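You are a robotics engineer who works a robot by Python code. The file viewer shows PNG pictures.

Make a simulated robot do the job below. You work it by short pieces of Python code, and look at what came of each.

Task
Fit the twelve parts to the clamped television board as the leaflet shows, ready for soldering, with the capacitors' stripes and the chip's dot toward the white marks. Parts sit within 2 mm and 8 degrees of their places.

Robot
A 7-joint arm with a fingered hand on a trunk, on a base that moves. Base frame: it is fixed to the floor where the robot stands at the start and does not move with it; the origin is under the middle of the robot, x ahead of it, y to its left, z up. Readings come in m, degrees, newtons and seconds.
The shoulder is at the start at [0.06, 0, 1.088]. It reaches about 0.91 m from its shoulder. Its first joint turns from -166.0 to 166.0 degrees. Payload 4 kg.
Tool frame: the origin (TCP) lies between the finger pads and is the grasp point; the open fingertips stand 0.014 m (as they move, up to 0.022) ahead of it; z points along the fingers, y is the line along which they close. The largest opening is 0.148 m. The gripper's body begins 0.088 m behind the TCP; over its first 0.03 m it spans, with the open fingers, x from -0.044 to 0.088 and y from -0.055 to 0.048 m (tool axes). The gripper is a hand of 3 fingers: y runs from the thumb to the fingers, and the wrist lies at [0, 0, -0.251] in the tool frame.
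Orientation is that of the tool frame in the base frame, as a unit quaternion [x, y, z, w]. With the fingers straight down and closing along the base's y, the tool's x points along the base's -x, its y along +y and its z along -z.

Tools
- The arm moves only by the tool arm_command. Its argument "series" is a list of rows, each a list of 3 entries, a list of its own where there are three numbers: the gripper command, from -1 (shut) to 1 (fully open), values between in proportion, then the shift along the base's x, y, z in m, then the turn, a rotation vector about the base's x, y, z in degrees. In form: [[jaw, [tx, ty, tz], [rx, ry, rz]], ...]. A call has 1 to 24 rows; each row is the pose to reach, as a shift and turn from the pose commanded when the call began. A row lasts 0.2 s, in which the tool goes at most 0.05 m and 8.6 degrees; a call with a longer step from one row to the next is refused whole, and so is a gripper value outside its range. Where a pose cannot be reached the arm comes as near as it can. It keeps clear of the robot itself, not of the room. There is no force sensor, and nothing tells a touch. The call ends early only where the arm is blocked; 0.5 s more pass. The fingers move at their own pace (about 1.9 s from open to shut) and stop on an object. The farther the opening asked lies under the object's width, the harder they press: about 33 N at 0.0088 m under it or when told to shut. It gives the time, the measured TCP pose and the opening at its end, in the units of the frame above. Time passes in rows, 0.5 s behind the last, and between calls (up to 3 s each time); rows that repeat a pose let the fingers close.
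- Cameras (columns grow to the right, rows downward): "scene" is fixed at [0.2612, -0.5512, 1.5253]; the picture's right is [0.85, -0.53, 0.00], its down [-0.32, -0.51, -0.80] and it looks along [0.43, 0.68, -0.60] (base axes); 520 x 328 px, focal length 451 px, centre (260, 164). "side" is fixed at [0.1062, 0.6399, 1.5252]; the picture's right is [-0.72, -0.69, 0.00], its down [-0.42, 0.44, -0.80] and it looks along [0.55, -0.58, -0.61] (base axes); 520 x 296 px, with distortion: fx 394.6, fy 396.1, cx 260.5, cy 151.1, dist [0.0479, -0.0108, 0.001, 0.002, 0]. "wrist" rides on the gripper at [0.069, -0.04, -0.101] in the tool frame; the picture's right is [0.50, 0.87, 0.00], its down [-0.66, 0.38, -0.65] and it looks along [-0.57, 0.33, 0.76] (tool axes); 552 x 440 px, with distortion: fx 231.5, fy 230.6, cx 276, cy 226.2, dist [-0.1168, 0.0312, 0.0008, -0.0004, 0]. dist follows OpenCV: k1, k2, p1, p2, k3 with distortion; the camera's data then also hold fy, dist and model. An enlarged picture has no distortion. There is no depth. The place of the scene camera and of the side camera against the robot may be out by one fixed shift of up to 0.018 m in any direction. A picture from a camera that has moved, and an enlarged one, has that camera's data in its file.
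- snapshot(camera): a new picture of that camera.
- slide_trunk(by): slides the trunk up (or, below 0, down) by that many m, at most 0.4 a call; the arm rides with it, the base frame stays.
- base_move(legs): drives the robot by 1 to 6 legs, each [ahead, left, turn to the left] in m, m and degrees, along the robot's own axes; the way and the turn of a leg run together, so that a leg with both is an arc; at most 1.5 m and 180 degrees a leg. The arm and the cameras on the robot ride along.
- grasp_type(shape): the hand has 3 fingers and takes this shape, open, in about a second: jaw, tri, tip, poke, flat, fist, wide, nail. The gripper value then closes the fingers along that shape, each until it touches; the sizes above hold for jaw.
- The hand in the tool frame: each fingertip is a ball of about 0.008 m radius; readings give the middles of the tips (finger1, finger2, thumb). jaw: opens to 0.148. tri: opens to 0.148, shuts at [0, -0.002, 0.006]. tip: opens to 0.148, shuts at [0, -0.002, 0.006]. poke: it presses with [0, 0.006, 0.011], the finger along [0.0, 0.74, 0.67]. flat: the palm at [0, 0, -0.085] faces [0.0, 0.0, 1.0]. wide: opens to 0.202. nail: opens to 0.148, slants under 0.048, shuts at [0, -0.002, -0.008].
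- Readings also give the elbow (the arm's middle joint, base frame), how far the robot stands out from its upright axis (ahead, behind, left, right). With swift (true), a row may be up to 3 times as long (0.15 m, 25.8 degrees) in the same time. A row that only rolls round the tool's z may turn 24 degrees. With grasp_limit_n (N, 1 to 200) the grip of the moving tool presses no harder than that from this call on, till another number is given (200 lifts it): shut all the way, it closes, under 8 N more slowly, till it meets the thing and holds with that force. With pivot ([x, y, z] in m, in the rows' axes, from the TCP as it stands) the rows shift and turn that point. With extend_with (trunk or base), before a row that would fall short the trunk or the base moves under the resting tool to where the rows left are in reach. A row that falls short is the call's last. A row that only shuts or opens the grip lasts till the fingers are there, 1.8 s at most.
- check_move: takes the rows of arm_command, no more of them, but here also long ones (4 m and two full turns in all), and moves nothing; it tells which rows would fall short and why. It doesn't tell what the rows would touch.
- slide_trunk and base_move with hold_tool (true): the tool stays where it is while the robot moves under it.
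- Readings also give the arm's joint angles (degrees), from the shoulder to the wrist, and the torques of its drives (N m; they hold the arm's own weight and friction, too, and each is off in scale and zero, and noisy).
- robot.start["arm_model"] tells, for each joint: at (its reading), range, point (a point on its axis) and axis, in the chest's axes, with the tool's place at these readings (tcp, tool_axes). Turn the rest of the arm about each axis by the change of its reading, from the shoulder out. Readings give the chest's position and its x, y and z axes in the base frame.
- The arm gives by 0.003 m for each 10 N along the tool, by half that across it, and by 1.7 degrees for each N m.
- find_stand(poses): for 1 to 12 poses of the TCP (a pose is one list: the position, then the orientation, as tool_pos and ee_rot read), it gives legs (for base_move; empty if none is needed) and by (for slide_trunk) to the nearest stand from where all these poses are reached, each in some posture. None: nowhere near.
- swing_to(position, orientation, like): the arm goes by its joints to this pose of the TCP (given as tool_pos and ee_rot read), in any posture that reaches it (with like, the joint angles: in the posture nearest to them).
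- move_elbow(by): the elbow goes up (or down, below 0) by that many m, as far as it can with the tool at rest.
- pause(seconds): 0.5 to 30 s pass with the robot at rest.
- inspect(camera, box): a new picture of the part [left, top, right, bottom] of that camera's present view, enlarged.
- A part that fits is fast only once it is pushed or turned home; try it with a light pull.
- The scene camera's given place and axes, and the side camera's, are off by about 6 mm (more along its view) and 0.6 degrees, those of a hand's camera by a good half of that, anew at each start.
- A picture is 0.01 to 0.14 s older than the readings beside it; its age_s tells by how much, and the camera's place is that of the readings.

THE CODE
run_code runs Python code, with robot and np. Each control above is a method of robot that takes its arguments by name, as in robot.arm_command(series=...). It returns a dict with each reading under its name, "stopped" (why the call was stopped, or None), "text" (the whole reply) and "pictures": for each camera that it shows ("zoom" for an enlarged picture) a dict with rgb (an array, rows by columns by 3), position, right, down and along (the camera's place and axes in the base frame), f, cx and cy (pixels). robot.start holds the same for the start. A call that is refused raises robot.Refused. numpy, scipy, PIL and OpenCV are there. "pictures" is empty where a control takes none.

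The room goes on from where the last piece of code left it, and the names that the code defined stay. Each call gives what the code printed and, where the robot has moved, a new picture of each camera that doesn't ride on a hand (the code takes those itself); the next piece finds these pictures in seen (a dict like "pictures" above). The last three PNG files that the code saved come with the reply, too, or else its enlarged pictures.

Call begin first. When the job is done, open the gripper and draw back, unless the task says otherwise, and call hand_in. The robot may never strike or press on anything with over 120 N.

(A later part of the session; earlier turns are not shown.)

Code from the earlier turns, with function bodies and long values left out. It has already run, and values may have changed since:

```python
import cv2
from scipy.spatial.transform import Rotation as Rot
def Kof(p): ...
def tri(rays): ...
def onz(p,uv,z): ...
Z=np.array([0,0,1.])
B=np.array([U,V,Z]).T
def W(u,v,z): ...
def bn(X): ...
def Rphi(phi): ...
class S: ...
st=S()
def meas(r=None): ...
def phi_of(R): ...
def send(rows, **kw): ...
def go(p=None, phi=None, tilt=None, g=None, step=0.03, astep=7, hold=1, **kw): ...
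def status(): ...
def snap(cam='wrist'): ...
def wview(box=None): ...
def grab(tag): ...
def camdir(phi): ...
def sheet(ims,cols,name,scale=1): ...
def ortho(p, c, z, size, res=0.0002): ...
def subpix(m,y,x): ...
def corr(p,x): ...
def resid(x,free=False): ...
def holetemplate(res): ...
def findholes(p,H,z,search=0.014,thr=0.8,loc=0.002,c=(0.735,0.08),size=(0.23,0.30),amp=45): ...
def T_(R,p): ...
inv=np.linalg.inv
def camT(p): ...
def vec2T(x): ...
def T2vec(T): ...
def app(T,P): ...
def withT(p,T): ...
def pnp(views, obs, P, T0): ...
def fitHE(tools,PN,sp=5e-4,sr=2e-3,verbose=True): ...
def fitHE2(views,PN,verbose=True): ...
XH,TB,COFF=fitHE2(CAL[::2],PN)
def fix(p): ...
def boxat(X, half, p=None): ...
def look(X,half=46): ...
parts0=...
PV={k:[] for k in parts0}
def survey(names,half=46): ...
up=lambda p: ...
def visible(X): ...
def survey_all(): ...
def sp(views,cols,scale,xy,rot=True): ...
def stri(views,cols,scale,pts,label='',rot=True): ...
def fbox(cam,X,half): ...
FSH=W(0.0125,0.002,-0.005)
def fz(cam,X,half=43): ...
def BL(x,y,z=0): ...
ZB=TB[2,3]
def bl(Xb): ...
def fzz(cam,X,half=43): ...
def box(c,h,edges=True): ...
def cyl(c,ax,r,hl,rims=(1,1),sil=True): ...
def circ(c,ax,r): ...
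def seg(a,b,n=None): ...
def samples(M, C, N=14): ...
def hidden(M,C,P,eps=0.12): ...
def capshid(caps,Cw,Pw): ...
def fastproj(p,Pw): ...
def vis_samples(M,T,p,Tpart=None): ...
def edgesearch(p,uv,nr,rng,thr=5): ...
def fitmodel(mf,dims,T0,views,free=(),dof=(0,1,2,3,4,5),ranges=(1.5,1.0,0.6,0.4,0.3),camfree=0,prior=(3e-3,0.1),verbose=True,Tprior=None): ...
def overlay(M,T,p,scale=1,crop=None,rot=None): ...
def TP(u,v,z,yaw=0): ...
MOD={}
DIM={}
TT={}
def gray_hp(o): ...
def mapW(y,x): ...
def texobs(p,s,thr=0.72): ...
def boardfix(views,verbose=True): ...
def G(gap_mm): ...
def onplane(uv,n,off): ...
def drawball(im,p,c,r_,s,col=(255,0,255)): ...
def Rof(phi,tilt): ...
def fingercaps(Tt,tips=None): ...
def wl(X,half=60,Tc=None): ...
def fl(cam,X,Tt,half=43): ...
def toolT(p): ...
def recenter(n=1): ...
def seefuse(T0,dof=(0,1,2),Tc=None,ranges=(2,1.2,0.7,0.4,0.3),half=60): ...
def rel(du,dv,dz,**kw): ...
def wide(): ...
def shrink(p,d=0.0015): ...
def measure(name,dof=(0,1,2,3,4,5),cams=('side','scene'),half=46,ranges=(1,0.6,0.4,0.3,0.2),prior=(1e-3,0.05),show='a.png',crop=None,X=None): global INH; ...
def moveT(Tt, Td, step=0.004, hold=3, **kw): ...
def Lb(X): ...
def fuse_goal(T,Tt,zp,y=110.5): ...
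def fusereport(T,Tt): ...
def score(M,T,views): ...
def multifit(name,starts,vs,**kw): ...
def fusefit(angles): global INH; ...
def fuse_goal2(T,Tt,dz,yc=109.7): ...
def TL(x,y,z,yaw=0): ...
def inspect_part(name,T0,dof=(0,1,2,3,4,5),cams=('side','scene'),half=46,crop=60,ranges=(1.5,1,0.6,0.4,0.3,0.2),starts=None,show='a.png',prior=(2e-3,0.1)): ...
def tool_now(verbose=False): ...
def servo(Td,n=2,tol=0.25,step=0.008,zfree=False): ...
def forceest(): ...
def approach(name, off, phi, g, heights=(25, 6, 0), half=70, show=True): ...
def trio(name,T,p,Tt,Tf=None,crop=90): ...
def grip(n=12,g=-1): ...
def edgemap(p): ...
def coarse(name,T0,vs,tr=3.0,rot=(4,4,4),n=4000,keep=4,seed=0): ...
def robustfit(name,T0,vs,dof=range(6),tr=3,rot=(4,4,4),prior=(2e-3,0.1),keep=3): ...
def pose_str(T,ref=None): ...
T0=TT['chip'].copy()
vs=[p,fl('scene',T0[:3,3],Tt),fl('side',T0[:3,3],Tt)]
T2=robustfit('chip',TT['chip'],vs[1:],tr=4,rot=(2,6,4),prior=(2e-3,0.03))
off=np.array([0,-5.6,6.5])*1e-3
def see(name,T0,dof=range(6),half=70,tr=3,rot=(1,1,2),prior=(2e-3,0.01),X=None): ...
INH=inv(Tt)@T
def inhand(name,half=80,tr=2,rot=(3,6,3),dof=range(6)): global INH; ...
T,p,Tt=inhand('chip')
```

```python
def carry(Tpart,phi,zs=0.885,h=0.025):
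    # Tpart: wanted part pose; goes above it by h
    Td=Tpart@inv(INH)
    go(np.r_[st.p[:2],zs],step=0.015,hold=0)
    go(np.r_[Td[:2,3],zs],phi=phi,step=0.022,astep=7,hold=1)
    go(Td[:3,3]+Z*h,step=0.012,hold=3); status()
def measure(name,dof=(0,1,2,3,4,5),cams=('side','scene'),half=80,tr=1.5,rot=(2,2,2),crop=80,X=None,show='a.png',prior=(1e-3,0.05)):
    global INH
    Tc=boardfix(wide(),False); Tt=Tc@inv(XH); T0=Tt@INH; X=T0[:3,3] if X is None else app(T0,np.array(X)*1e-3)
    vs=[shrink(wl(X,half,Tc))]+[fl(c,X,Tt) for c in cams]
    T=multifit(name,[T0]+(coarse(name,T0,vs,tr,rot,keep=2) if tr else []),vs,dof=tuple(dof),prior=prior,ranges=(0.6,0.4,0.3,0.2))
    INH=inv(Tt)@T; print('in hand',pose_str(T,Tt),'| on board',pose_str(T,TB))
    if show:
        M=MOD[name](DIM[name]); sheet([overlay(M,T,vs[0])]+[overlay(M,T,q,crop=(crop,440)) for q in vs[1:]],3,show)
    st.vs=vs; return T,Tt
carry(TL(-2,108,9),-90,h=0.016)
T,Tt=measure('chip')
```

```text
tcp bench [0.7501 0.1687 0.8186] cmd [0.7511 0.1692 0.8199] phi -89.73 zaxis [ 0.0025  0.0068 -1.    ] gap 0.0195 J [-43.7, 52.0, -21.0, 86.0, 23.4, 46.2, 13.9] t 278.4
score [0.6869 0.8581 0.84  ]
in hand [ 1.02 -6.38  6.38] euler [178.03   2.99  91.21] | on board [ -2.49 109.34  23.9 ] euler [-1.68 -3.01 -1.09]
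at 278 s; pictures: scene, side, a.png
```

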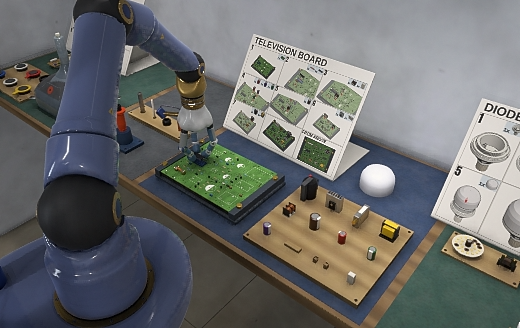

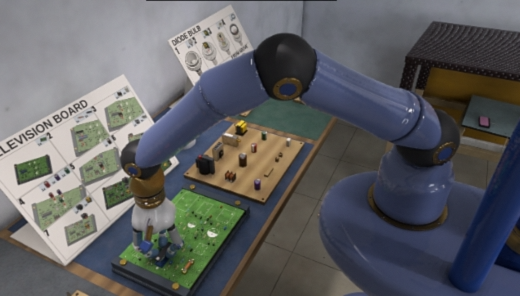

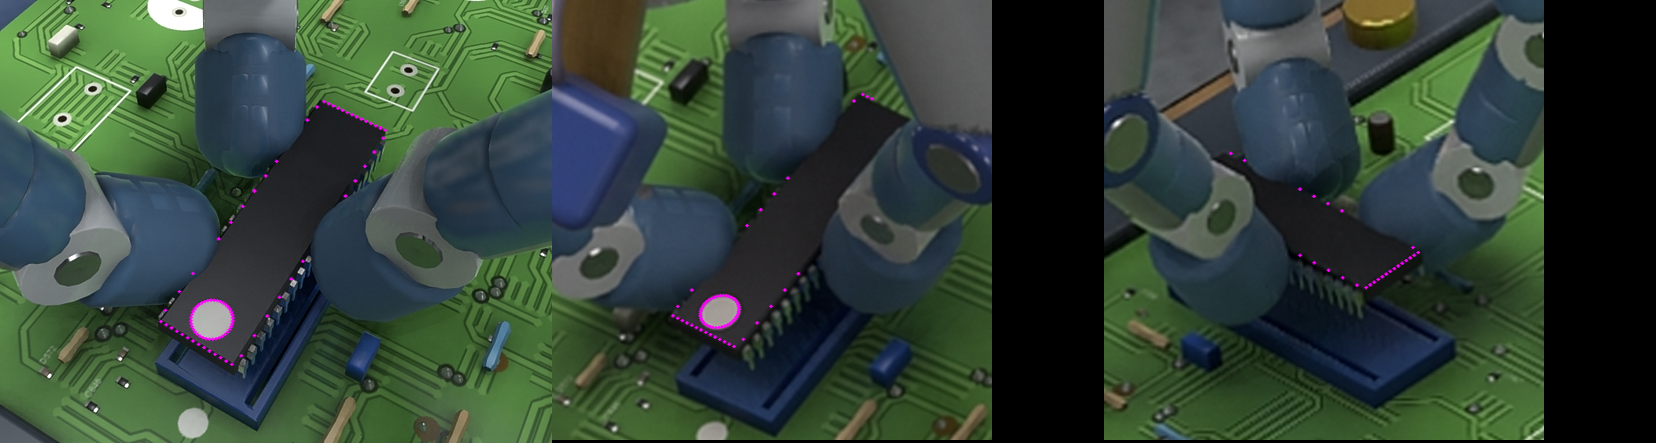

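```python
moveT(Tt,TL(-2,108,17.5)@inv(INH),step=0.003)
T,Tt=measure('chip',show=None)
def marks(p,P,c,crop,n=520,cols=None):
    pxmm=p['f']*1e-3/np.linalg.norm(c-p['position']); s=n/(crop*pxmm); cc=fastproj(p,c[None])[0]
    A=np.array([[s,0,n/2-cc[0]*s],[0,s,n/2-cc[1]*s]]); im=cv2.warpAffine(p['rgb'],A,(n,n),flags=cv2.INTER_CUBIC)
    im=(255*(im/255.)**0.7).astype('u1')
    for i,q in enumerate(fastproj(p,np.array(P))*s+A[:,2]): cv2.circle(im,(int(q[0]*16),int(q[1]*16)),28,(255,0,255) if cols is None else cols[i],-1,cv2.LINE_AA,4)
    return im if 'cam' in p else np.rot90(im,2).copy()
P=[app(T,np.array([-7.62,y,-z])*1e-3) for y in(24.13,19.05,-19.05,-24.13) for z in(4,7,9,11)]
vs=st.vs
sheet([marks(vs[0],P,app(T,np.array([-5,22,-7])*1e-3),25),marks(vs[1],P,app(T,np.array([-5,22,-7])*1e-3),30),marks(vs[2],P,app(T,np.array([-5,-22,-7])*1e-3),30)],3,'a.png')
```

```text
score [0.6852 0.8409 0.7449]
in hand [ 1.02 -6.39  6.47] euler [177.92   3.95  91.26] | on board [ -2.   107.78  18.56] euler [-0.15 -0.66 -0.32]
at 280 s; pictures: scene, side, a.png
```

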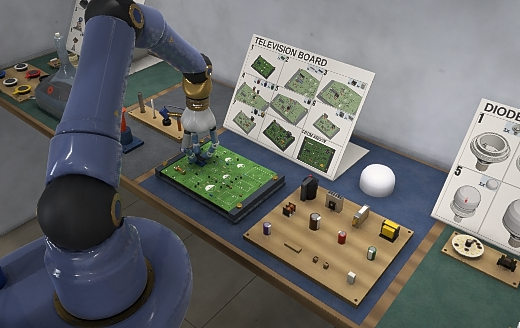

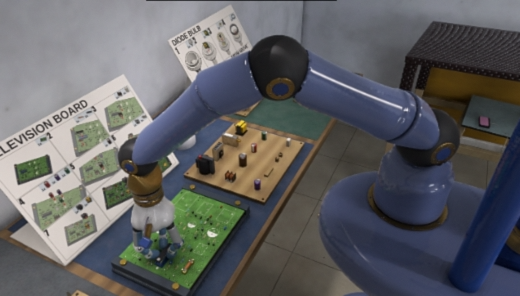

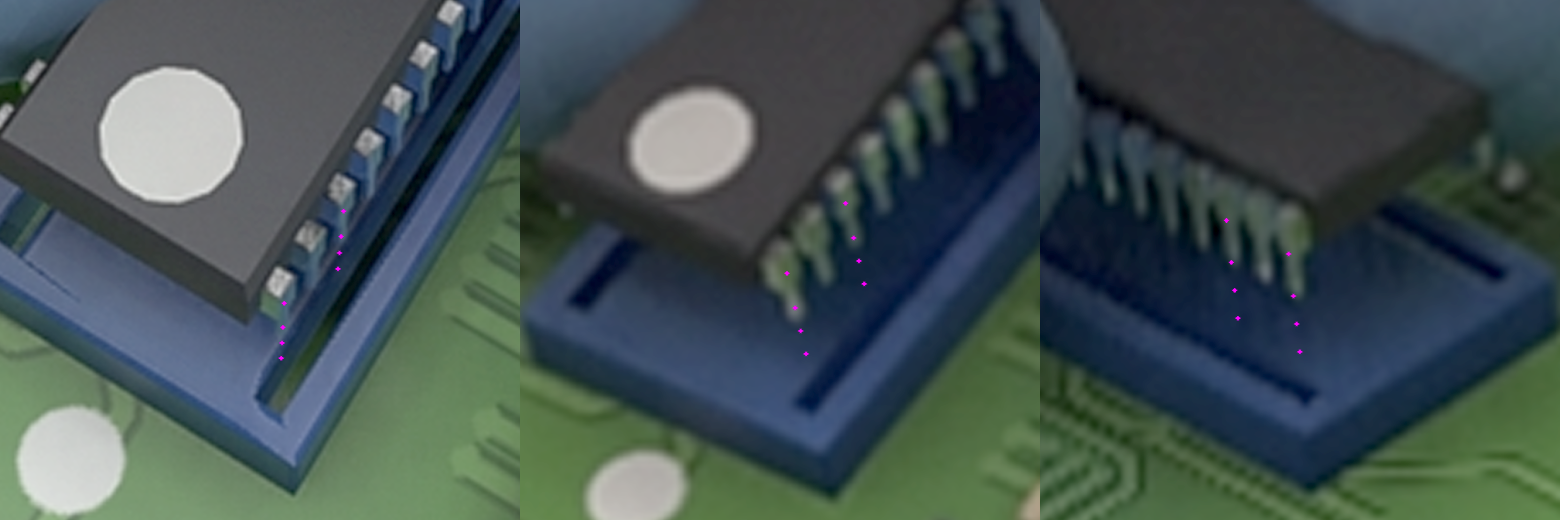

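```python
moveT(Tt,TL(-2,108,13.6)@inv(INH),step=0.002)
T,Tt=measure('chip',tr=0)
```

```text
score [0.6736 0.8728 0.857 ]
in hand [ 1.21 -6.49  6.41] euler [176.72   6.07  91.02] | on board [ -2.83 108.3   14.4 ] euler [-1.02 -2.54  0.38]
at 281 s; pictures: scene, side, a.png
```

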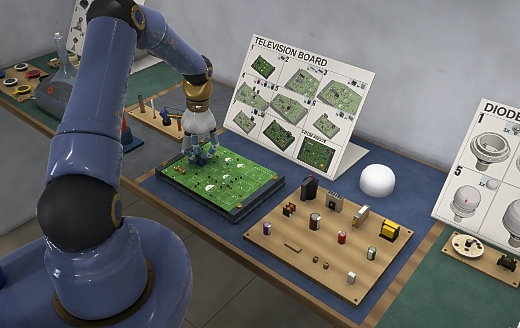

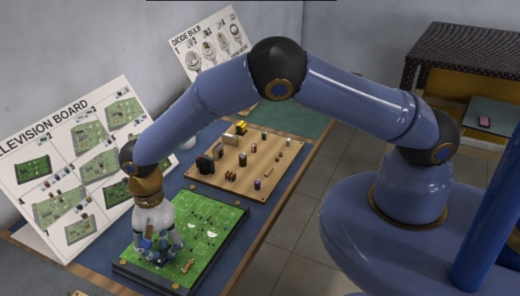

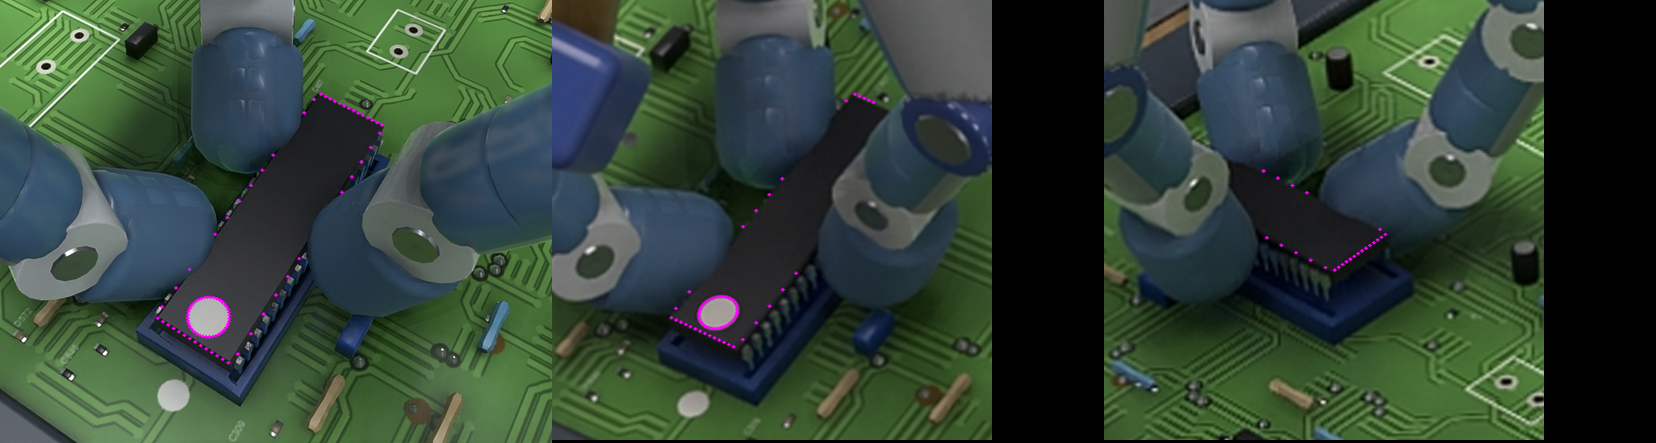

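```python
LOG=[]
def align(Tgoal,ref,n=5,tol=0.22,rtol=0.5,ztol=0.7,gain=0.8,rot=True):
    # ref: point of the part (mm) whose place counts (pin tips)
    ref=np.array(ref)*1e-3
    for i in range(n+1):
        Tt=tool_now(); T=Tt@INH; e=bn(app(Tgoal,ref)-app(T,ref))*1000; rv=Rot.from_matrix(Tgoal[:3,:3]@T[:3,:3].T).as_rotvec(degrees=True)
        LOG.append((bn(st.p),bn(Tt[:3,3])))
        print('  err',e.round(2),'rot',bn(rv).round(2))
        if (np.hypot(*e[:2])<tol and abs(e[2])<ztol and (np.abs(rv).max()<rtol or not rot)) or i==n: break
        dR=Rot.from_rotvec(rv*(np.abs(rv).max()>rtol and rot),degrees=True).as_matrix(); c=app(T,ref)
        k=1 if np.linalg.norm(e)>1.5 else gain
        Td=T_(dR@Tt[:3,:3],c+dR@(Tt[:3,3]-c)+B@e*1e-3*k); moveT(Tt,Td,step=0.003,hold=2)
    return T,Tt
T,Tt=align(TL(-2,108,13.4),(0,0,-7.6),rtol=1.0)
T,Tt=measure('chip',tr=0); print(Lb(app(T,np.array([[0,24,-7.6],[0,-24,-7.6]])*1e-3)))
```

```text
err [ 0.5  -0.16 -1.01] rot [ 1.01  2.54 -0.36]
  err [-0.56  0.51 -1.09] rot [ 0.37 -0.23  0.04]
  err [-0.58  0.99 -0.56] rot [ 0.43 -0.18  0.08]
  err [-0.07  0.34 -0.44] rot [ 0.39 -0.13  0.08]
  err [-0.04  0.27 -0.44] rot [ 0.38 -0.13  0.07]
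  err [-0.04  0.06 -0.01] rot [ 0.37 -0.08  0.08]
score [0.3432 0.1905 0.5651]
in hand [ 1.42 -6.5   6.05] euler [175.87   5.    88.7 ] | on board [ -1.92 108.18  13.77] euler [-0.97  1.03  2.29]
[[ -3.018  132.0232   5.7711]
 [ -1.0876  84.0689   6.5821]]
at 285 s; pictures: scene, side, a.png
```

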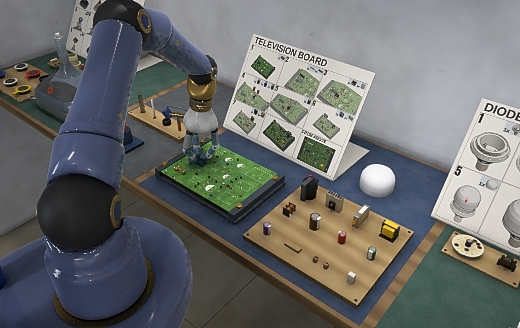

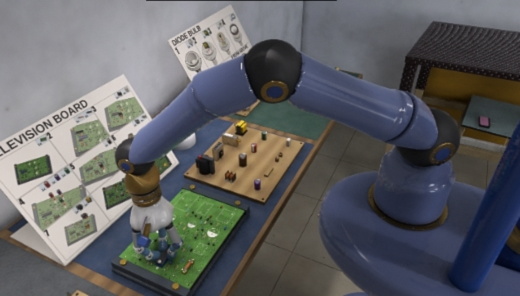

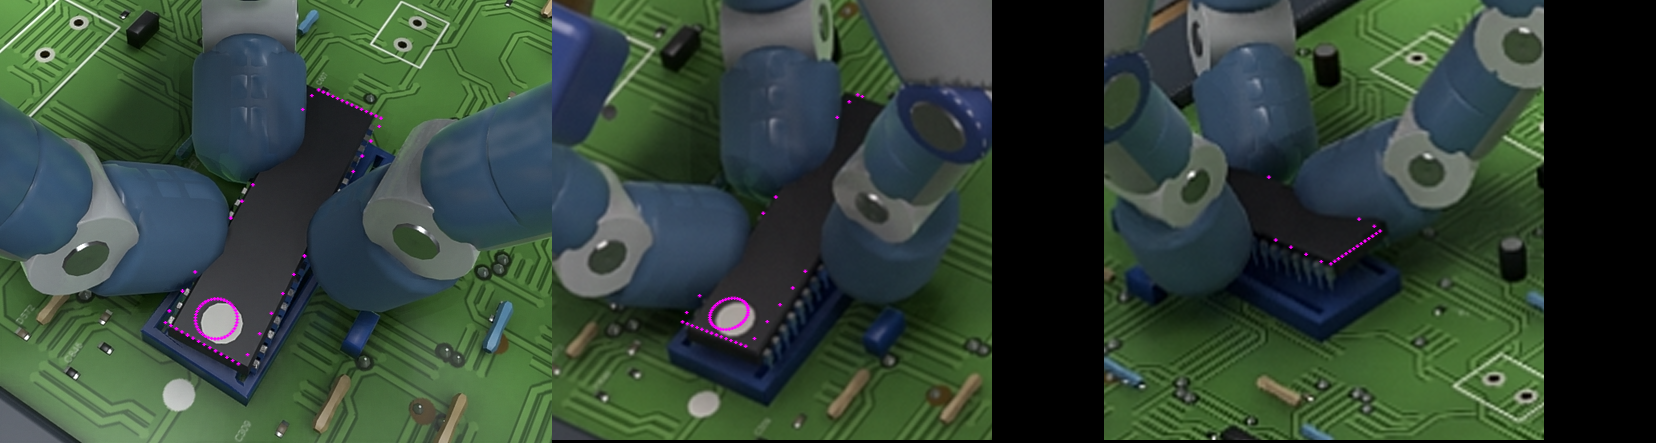

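```python
print(np.array(st.r['fingertips']).ravel()*1000, st.r['finger_gap'])
T,Tt=measure('chip',tr=2,rot=(4,14,6),prior=(2e-3,0.2)); print(Lb(app(T,np.array([[0,24,-7.6],[0,-24,-7.6]])*1e-3)))
```

```text
[ 11.6   6.9   3.5  -7.9   5.7   3.3  -1.  -18.7   5.5] 0.0191
score [0.7727 0.8953 0.5988]
in hand [ 1.31 -6.17  6.58] euler [174.33   8.19  85.16] | on board [ -1.64 108.11  13.21] euler [-2.14 -2.36  5.61]
[[ -3.6121 131.7259   4.7247]
 [  1.0019  83.9817   6.5144]]
at 285 s; pictures: a.png
```

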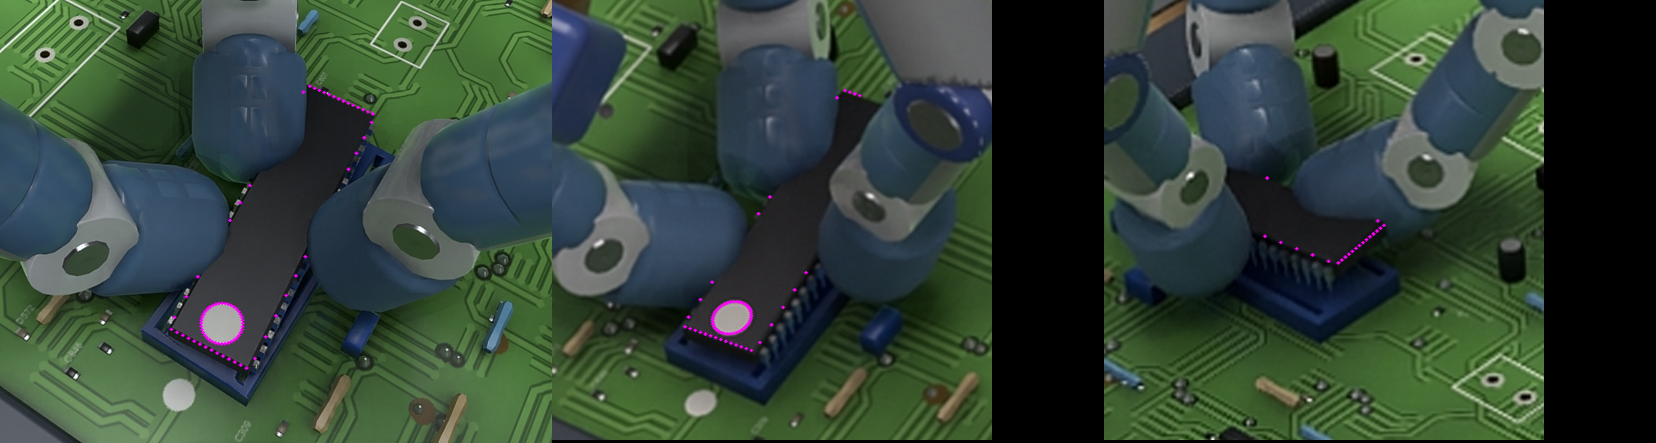

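```python
rel(0,0,1.2,hold=0); Tt[2,3]+=0.0012
moveT(Tt,TL(-2,108,13.6)@inv(INH),step=0.003,hold=1)
print(np.array(st.r['fingertips']).ravel()*1000, st.r['finger_gap'])
T,Tt=measure('chip',tr=2,rot=(4,8,6),prior=(2e-3,0.2)); print(Lb(app(T,np.array([[0,24,-7.6],[0,-24,-7.6]])*1e-3)))
```

```text
[ 11.7   6.6   4.8  -8.3   5.7   4.2  -1.  -18.7   5.5] 0.0185
score [0.7525 0.878  0.6351]
in hand [ 1.53 -5.91  6.98] euler [170.82   7.31  83.78] | on board [ -1.49 109.24  13.55] euler [-3.08  0.9   1.39]
[[ -2.2024 132.7883   4.6741]
 [ -0.9967  84.873    7.2569]]
at 287 s; pictures: scene, side, a.png
```

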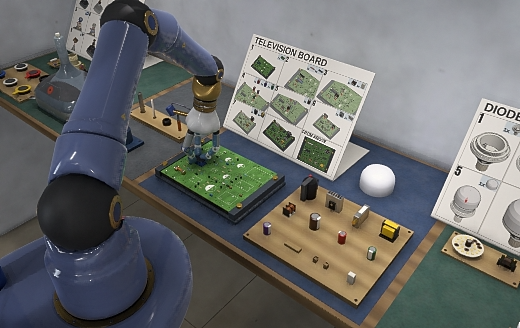

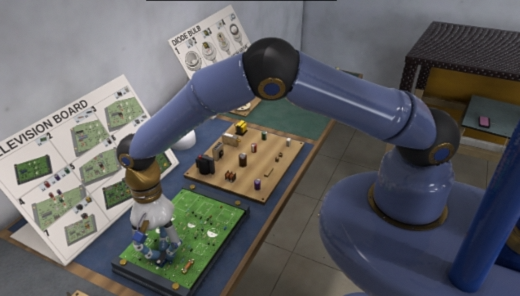

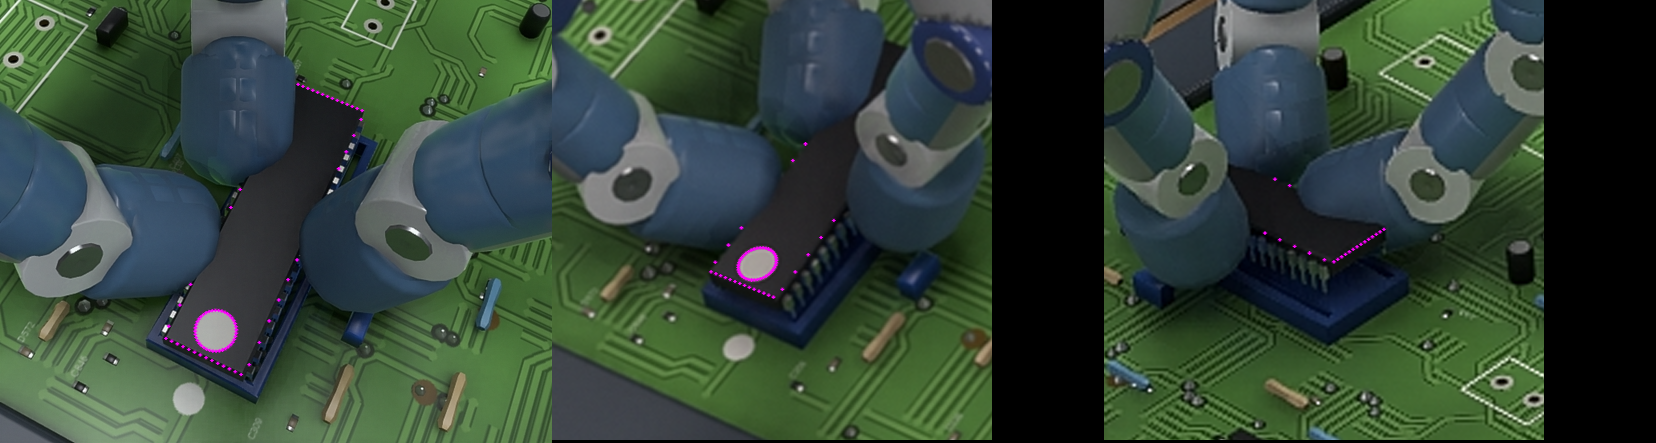

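```python
Tg=TL(-2,108,0)@T_(Rot.from_euler('xyz',[-2,0.5,0],degrees=True).as_matrix(),np.zeros(3)); ref=np.array([0,0,-0.0076])
Tg[:3,3]+=BL(-2,107.9,5.9)-app(Tg,ref)
moveT(Tt,Tg@inv(INH),step=0.003,hold=0)
T,Tt=measure('chip',tr=1,rot=(4,4,3),prior=(2e-3,0.2),show=None); tips=Lb(app(T,np.array([[0,24,-7.6],[0,-24,-7.6]])*1e-3)); print(tips)
e=np.array([-2,108])-tips[:,:2].mean(0); print(e)
rel(e[0]*0.8,e[1]*0.8,-0.4,hold=0); rel(0,0,-2.4,step=0.0015,hold=1)
T,Tt=measure('chip',tr=2,rot=(5,5,3),prior=(2e-3,0.2)); tips=Lb(app(T,np.array([[0,24,-7.6],[0,-24,-7.6]])*1e-3)); print(tips,np.array(st.r['fingertips']).ravel()*1000)
```

```text
score [0.7529 0.8912 0.7792]
in hand [ 1.71 -5.96  6.93] euler [169.9    7.99  82.75] | on board [ -1.77 108.88  13.26] euler [-2.82 -0.53  1.19]
[[ -2.1745 132.479    4.4913]
 [ -1.2024  84.5468   6.8489]]
[-0.3116 -0.5129]
score [0.7586 0.8982 0.7838]
in hand [ 1.79 -6.07  6.71] euler [169.9    9.43  82.61] | on board [ -1.88 108.97  13.1 ] euler [-2.69 -2.15  0.88]
[[ -1.9214 132.5937   4.3858]
 [ -1.2655  84.651    6.6364]] [ 11.7   6.6   4.8  -7.3   6.2   2.6  -1.  -18.7   5.5]
at 288 s; pictures: scene, side, a.png
```

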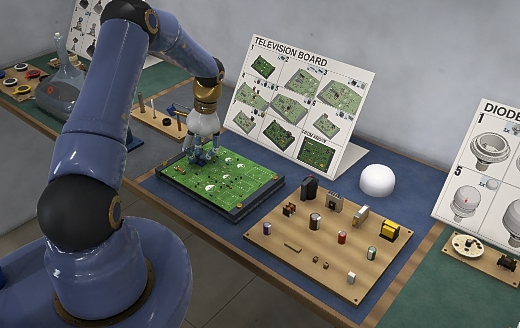

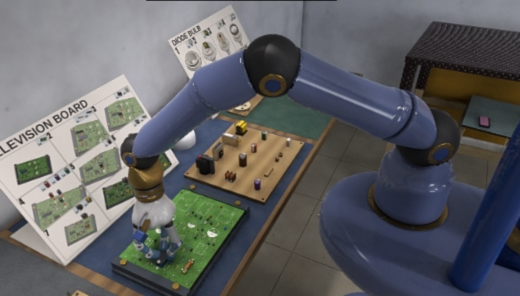

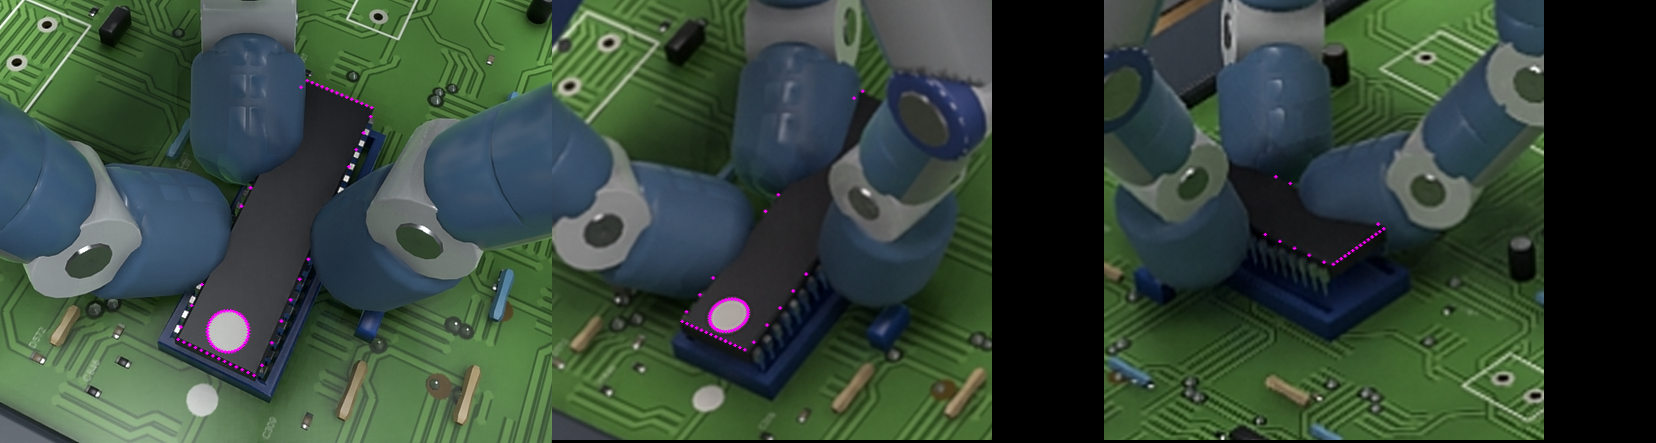

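```python
print(Lb(app(Tt,np.array(st.r['fingertips']))).round(1)); print(pose_str(Tt,TB),Lb(st.p),st.r['joint torques'])
vs=st.vs; c=app(Tt,np.array(st.r['fingertips'])[2])-Z*0.008
sheet([marks(q,[c],c,50) for q in vs],3,'a.png')
```

```text
[[ 11.9 117.4  14.3]
 [  9.8  98.4  14.4]
 [-14.5 107.2  15.8]]
[  4.77 105.82  18.64] euler [-171.85   -6.41   83.78] [  4.0089 104.8137  13.3932] [-0.64, -12.88, -0.99, -0.6, -0.34, 0.55, 0.0]
at 288 s; pictures: a.png
```

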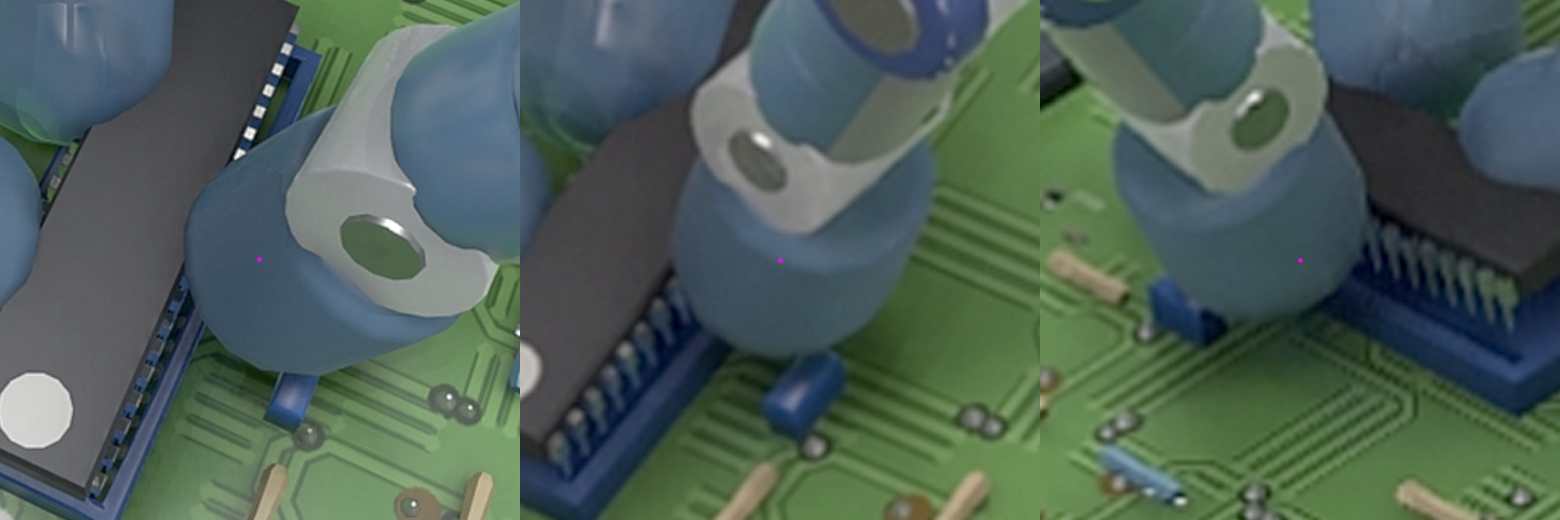

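```python
rel(0.6,0.9,4.6,hold=1)
T,Tt=measure('chip',tr=1.5,rot=(4,4,3),prior=(2e-3,0.2)); tips=Lb(app(T,np.array([[0,24,-7.6],[0,-24,-7.6]])*1e-3)); print(tips,np.array(st.r['fingertips']).ravel()*1000); print(pose_str(Tt,TB),Lb(st.p))
```

```text
score [0.7201 0.8821 0.8738]
in hand [ 1.24 -5.64  6.83] euler [171.48   7.74  86.51] | on board [ -2.62 109.05  14.03] euler [-1.84  0.27 -2.69]
[[ -1.5394 132.7644   5.6622]
 [ -3.7865  84.8418   7.2038]] [ 10.5   8.    5.3  -8.    5.8   4.9  -1.  -18.7   5.5]
[  3.72 106.48  19.8 ] euler [-171.6    -6.18   83.8 ] [  4.6091 105.7136  17.9932]
at 289 s; pictures: scene, side, a.png
```

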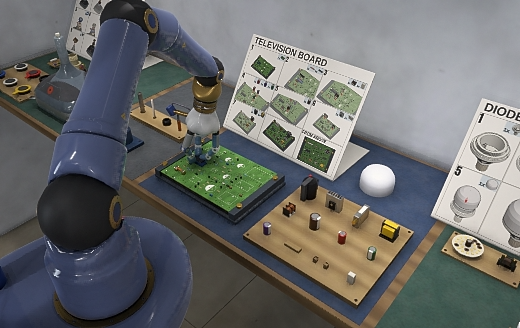

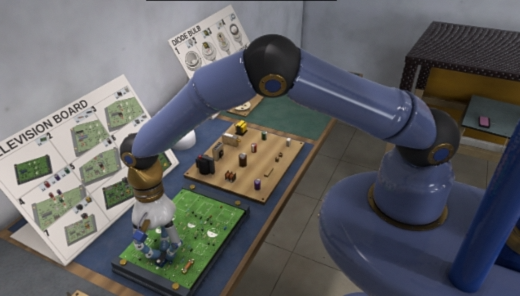

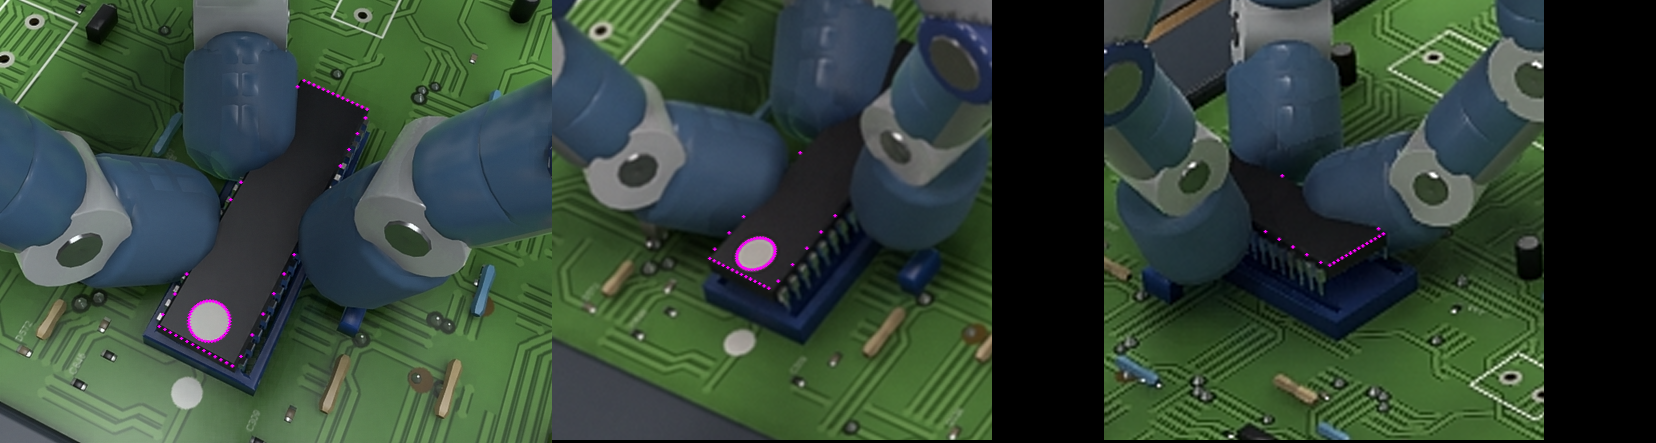

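```python
def chiptrim(T,Tt,dz=0):
    tips=Lb(app(T,np.array([[0,24,-7.6],[0,-24,-7.6]])*1e-3)); d=tips[0]-tips[1]; yaw=np.arctan2(-d[0],d[1]); c=app(T,np.array([0,0,-0.0076]))
    dR=Rot.from_euler('z',-yaw).as_matrix(); e=np.r_[np.array([-2,108])-tips[:,:2].mean(0),dz]*1e-3
    moveT(Tt,T_(dR@Tt[:3,:3],c+dR@(Tt[:3,3]-c)+TB[:3,:3]@e),hold=1)
    T,Tt=measure('chip',tr=1.2,rot=(3,3,3),prior=(2e-3,0.2)); tips=Lb(app(T,np.array([[0,24,-7.6],[0,-24,-7.6]])*1e-3)); print(tips,np.array(st.r['fingertips']).ravel()*1000); print(pose_str(Tt,TB),Lb(st.p))
    return T,Tt,tips
for i in range(3):
    T,Tt,tips=chiptrim(T,Tt)
    if np.abs(tips[:,0]+2).max()<0.35 and abs(tips[:,1].mean()-108)<0.45: break
```

```text
score [0.7363 0.9012 0.8844]
in hand [ 1.04 -5.81  7.36] euler [168.93   6.24  87.79] | on board [ -2.47 108.28  13.34] euler [-4.62  1.86 -1.47]
[[ -2.1833 131.5955   3.8343]
 [ -3.2868  83.7637   7.6951]] [  9.4   6.7   4.3  -9.5   4.7   5.   -1.  -18.7   5.5]
[  4.21 106.11  19.63] euler [-171.65   -6.13   86.12] [  5.3741 105.2121  17.9932]
score [0.7134 0.864  0.7001]
in hand [ 0.84 -6.07  7.6 ] euler [169.77   6.95  88.52] | on board [ -2.16 108.32  13.06] euler [-3.92  1.2  -0.81]
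[[ -2.0225 131.7446   3.8417]
 [ -2.6296  83.8607   7.1232]] [  9.5   6.9   5.9  -9.5   4.7   5.   -1.  -18.7   5.5]
[  4.88 106.48  19.58] euler [-171.68   -6.09   87.58] [  6.1434 105.693   17.9932]
score [0.7401 0.8611 0.9037]
in hand [ 1.06 -6.36  7.38] euler [170.53   7.19  88.87] | on board [ -1.52 108.45  13.21] euler [-3.07  1.18 -0.39]
[[ -1.5397 132.0043   4.332 ]
 [ -1.8148  84.0741   6.9056]] [  9.5   6.9   5.9  -9.5   4.7   5.   -1.  -18.7   5.5]
[  5.8  106.49  19.41] euler [-171.5    -6.23   88.35] [  6.4856 105.9818  17.9932]
at 291 s; pictures: scene, side, a.png
```

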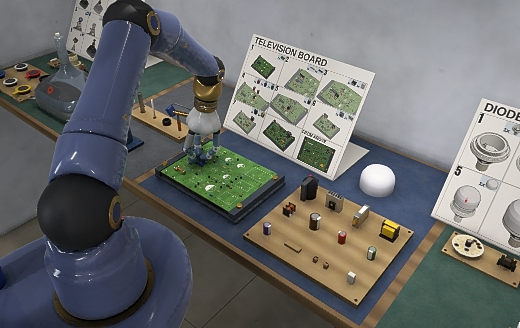

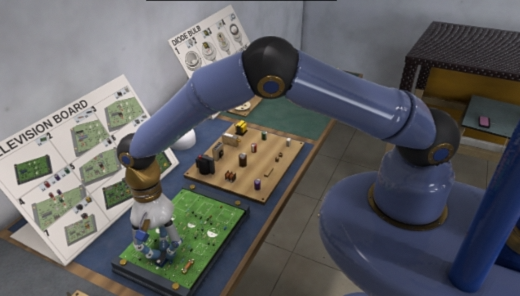

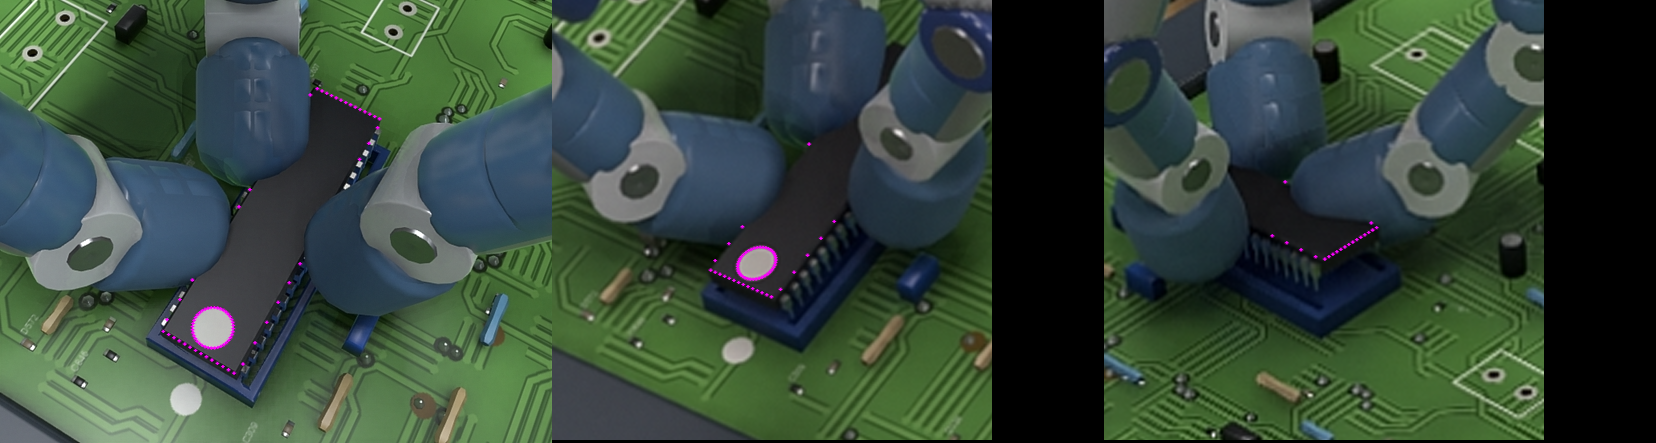

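```python
rel(-0.35,0,0,hold=1)
go(g=G(36),hold=5); rel(0,0,14,step=0.004)
T,Tt=inspect_part('chip',TL(-2,108,11),half=80,crop=80,starts=[TL(-2,108,z) for z in(12,11.3,10.5,9.5,8.5)],ranges=(1,0.6,0.4,0.3,0.2))
print(Lb(app(T,np.array([[0,24,-7.6],[0,-24,-7.6]])*1e-3)))
```

```text
boardfix n 225 err 0.025 tool shift mm [ 0.16  0.62 -0.56] rot [-0.   -0.08  0.05]
score [0.7347 0.8684 0.8266]
chip on board [ -2.28 107.45   8.1 ] euler [ 0.45 -0.13 -0.09]
[[ -2.2299 131.5106   0.6878]
 [ -2.3022  83.5121   0.3134]]
at 295 s; pictures: scene, side, a.png
```

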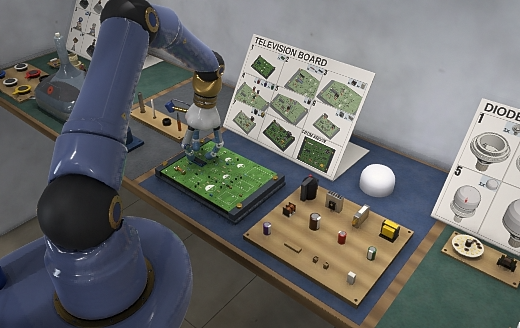

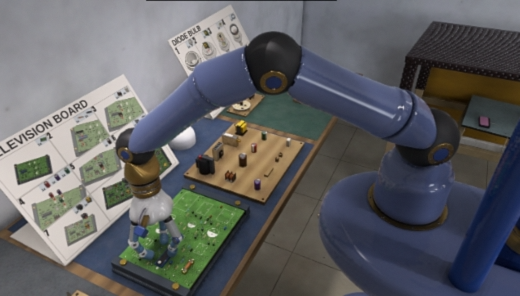

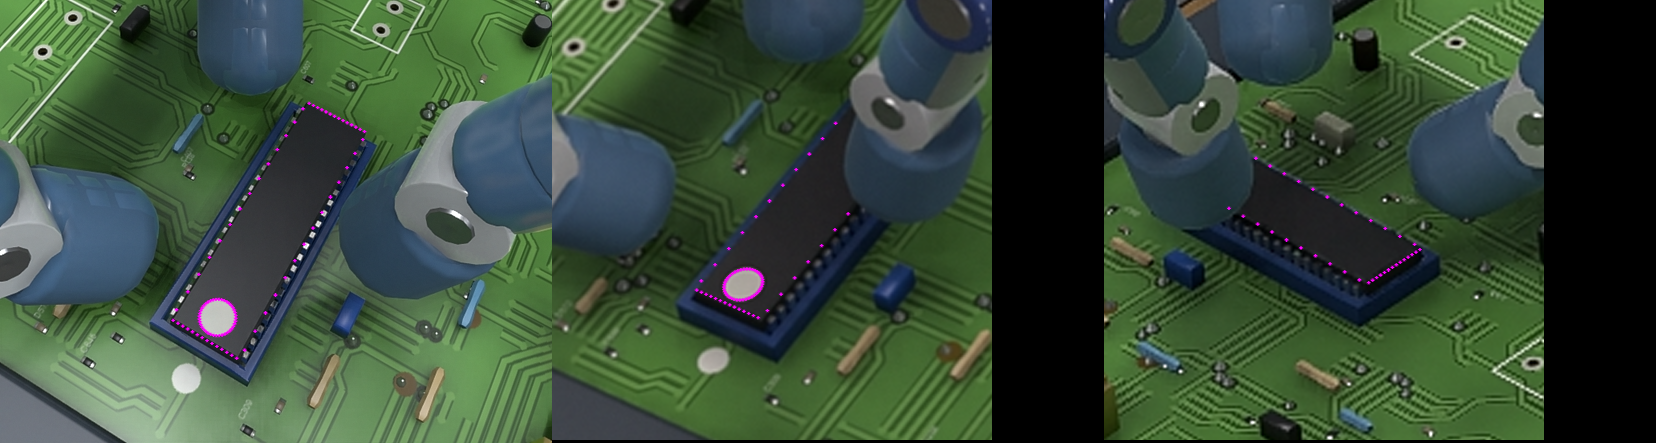

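```python
def press(x,y,ztop,phi=None,over=4.0,bottom=16.0,g=-1):
    go(np.r_[st.p[:2],max(st.p[2],ZB+(ztop+bottom+15)*1e-3)],step=0.01,hold=0)
    go(BL(x,y,ztop+bottom+15),phi=phi,tilt=[0,0,0],g=g,hold=4,grasp_limit_n=200)
    go(BL(x,y,ztop+bottom+4),step=0.005,hold=2); Tt=tool_now(); q=Lb(Tt[:3,3])
    rel(x-q[0],y-q[1],0,hold=0); rel(0,0,ztop+bottom-over-q[2],step=0.0015,hold=4)
    Tt2=tool_now(); q2=Lb(Tt2[:3,3]); print('pressed: tool',q2.round(2),'wanted z',ztop+bottom-over,'tips',np.array(st.r['fingertips'])[:,2]*1000)
    rel(0,0,15,step=0.005,hold=0)
press(-2,108,8.1)
go(g=G(60),hold=4)
T,Tt=inspect_part('chip',TL(-2,107.6,8.1),half=80,crop=80,ranges=(1,0.6,0.4,0.3,0.2))
```

```text
pressed: tool [ -1.06 108.33  24.64] wanted z 20.1 tips [5.9 4.7 5.5]
boardfix n 277 err 0.034 tool shift mm [-0.74  0.5  -0.67] rot [ 0.09 -0.02  0.02]
score [0.7006 0.8341 0.8663]
chip on board [ -2.02 107.9    8.38] euler [ 0.69  0.04 -0.21]
at 304 s; pictures: scene, side, a.png
```

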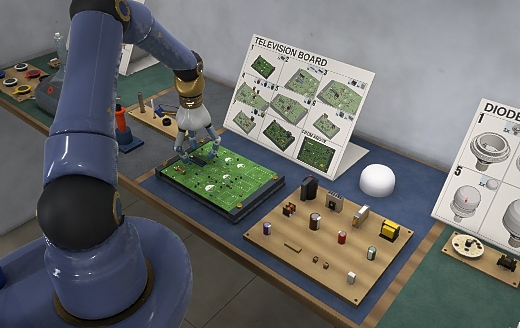

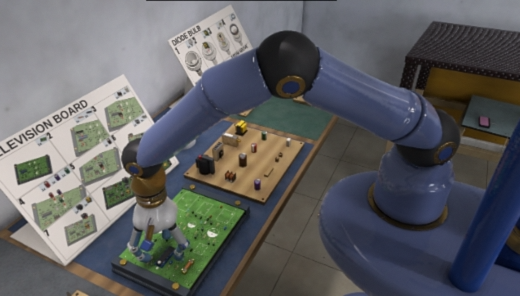

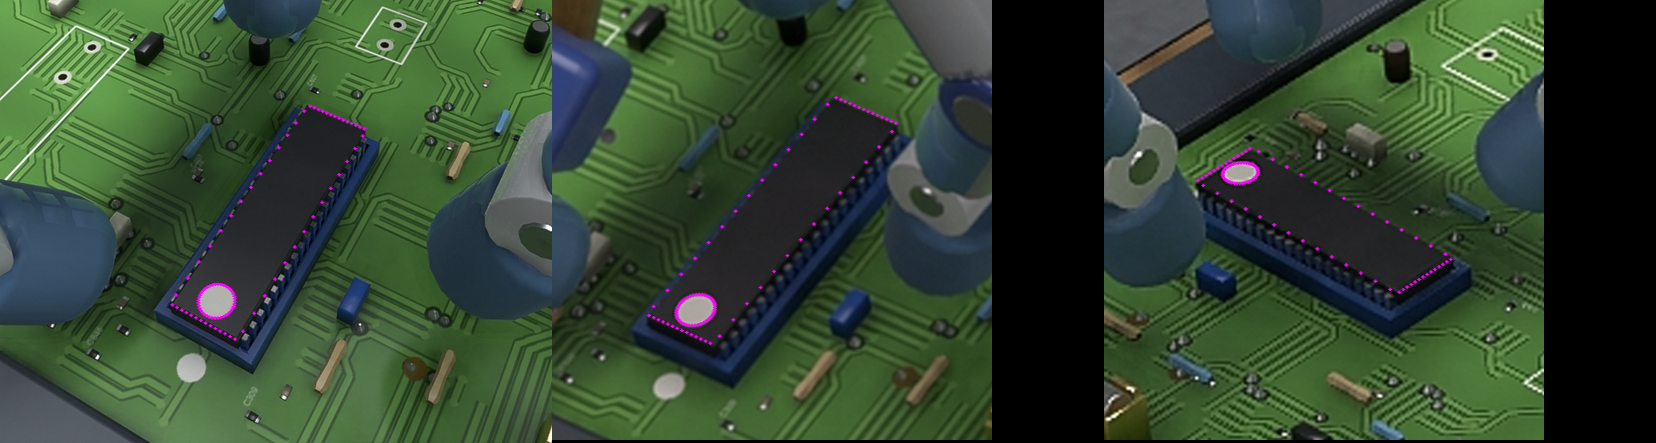

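```python
go(np.r_[st.p[:2],0.90],step=0.02)
ZT=773.3
MOD['choke']=lambda D:[box((0,0,D['b']/2),(D['w']/2,D['l']/2,D['b']/2))]+[box((0,s*(D['l2']/2-D['t']/2),(D['b']+D['h'])/2),(D['w']/2,D['t']/2,(D['h']-D['b'])/2)) for s in(-1,0,1)]+[cyl((0,0,D['cz']),1,D['cr'],D['l2']/2-1,(0,0),False)]
DIM['choke']=dict(w=20.2,l=26.2,l2=25.4,b=2.5,t=2,h=24,cz=13,cr=9.5)
MOD['xtal']=lambda D:[box((0,0,D['h']/2),(D['w']/2,D['l']/2,D['h']/2),'sil')]
DIM['xtal']=dict(w=10,l=14,h=24.6)
TF={k:[fzz(c,np.array(parts0[k])+FSH) for c in('scene','side')] for k in parts0 if k not in('fuse','chip')}
def trayfit(name,T0,free,views=None,crop=50,sel=(0,2,-2,-1),ranges=(1.5,1,0.6,0.4,0.3),dof=(0,1,2,5)):
    vs=(PV[name] if views is None else views)+TF[name]
    T,D,vs=fitmodel(MOD[name],DIM[name],T0,vs,free=free,dof=dof,camfree=7e-4,ranges=ranges); TT[name]=T; DIM[name]={k:float(x) for k,x in D.items()}
    return [overlay(MOD[name](D),T,vs[i],crop=(crop,380)) for i in sel]
ims=trayfit('choke',TP(752.2,-140,773.6,90),('w','l','l2','b','t','h'),crop=48)
ims+=trayfit('xtal',TP(666.6,-360.6,774,0),('w','l','h'),crop=40)
sheet(ims,4,'a.png')
sheet([up(PV[k][i]) for k,i in [('red',1),('red',2),('brown',1),('green',1),('purple',1),('brown',4)]],3,'b.png',0.85)
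```

```text
fit n [247, 235, 263, 258, 186, 233, 262, 262] med 0.45 pos [ 751.8  -139.33  776.07] rot [ 0.  0. 90.] sig [0.04 0.04 0.09 0.7 ] {'w': np.float64(19.91), 'l': np.float64(25.81), 'l2': np.float64(25.89), 'b': np.float64(0.12), 't': np.float64(1.98), 'h': np.float64(20.53)}
fit n [80, 81, 71, 75, 67, 84, 83] med 0.37 pos [ 667.04 -361.31  773.7 ] rot [0.   0.   0.07] sig [0.07 0.05 0.13 3.81] {'w': np.float64(10.01), 'l': np.float64(13.96), 'h': np.float64(23.51)}
at 306 s; pictures: scene, side, a.png, b.png
```

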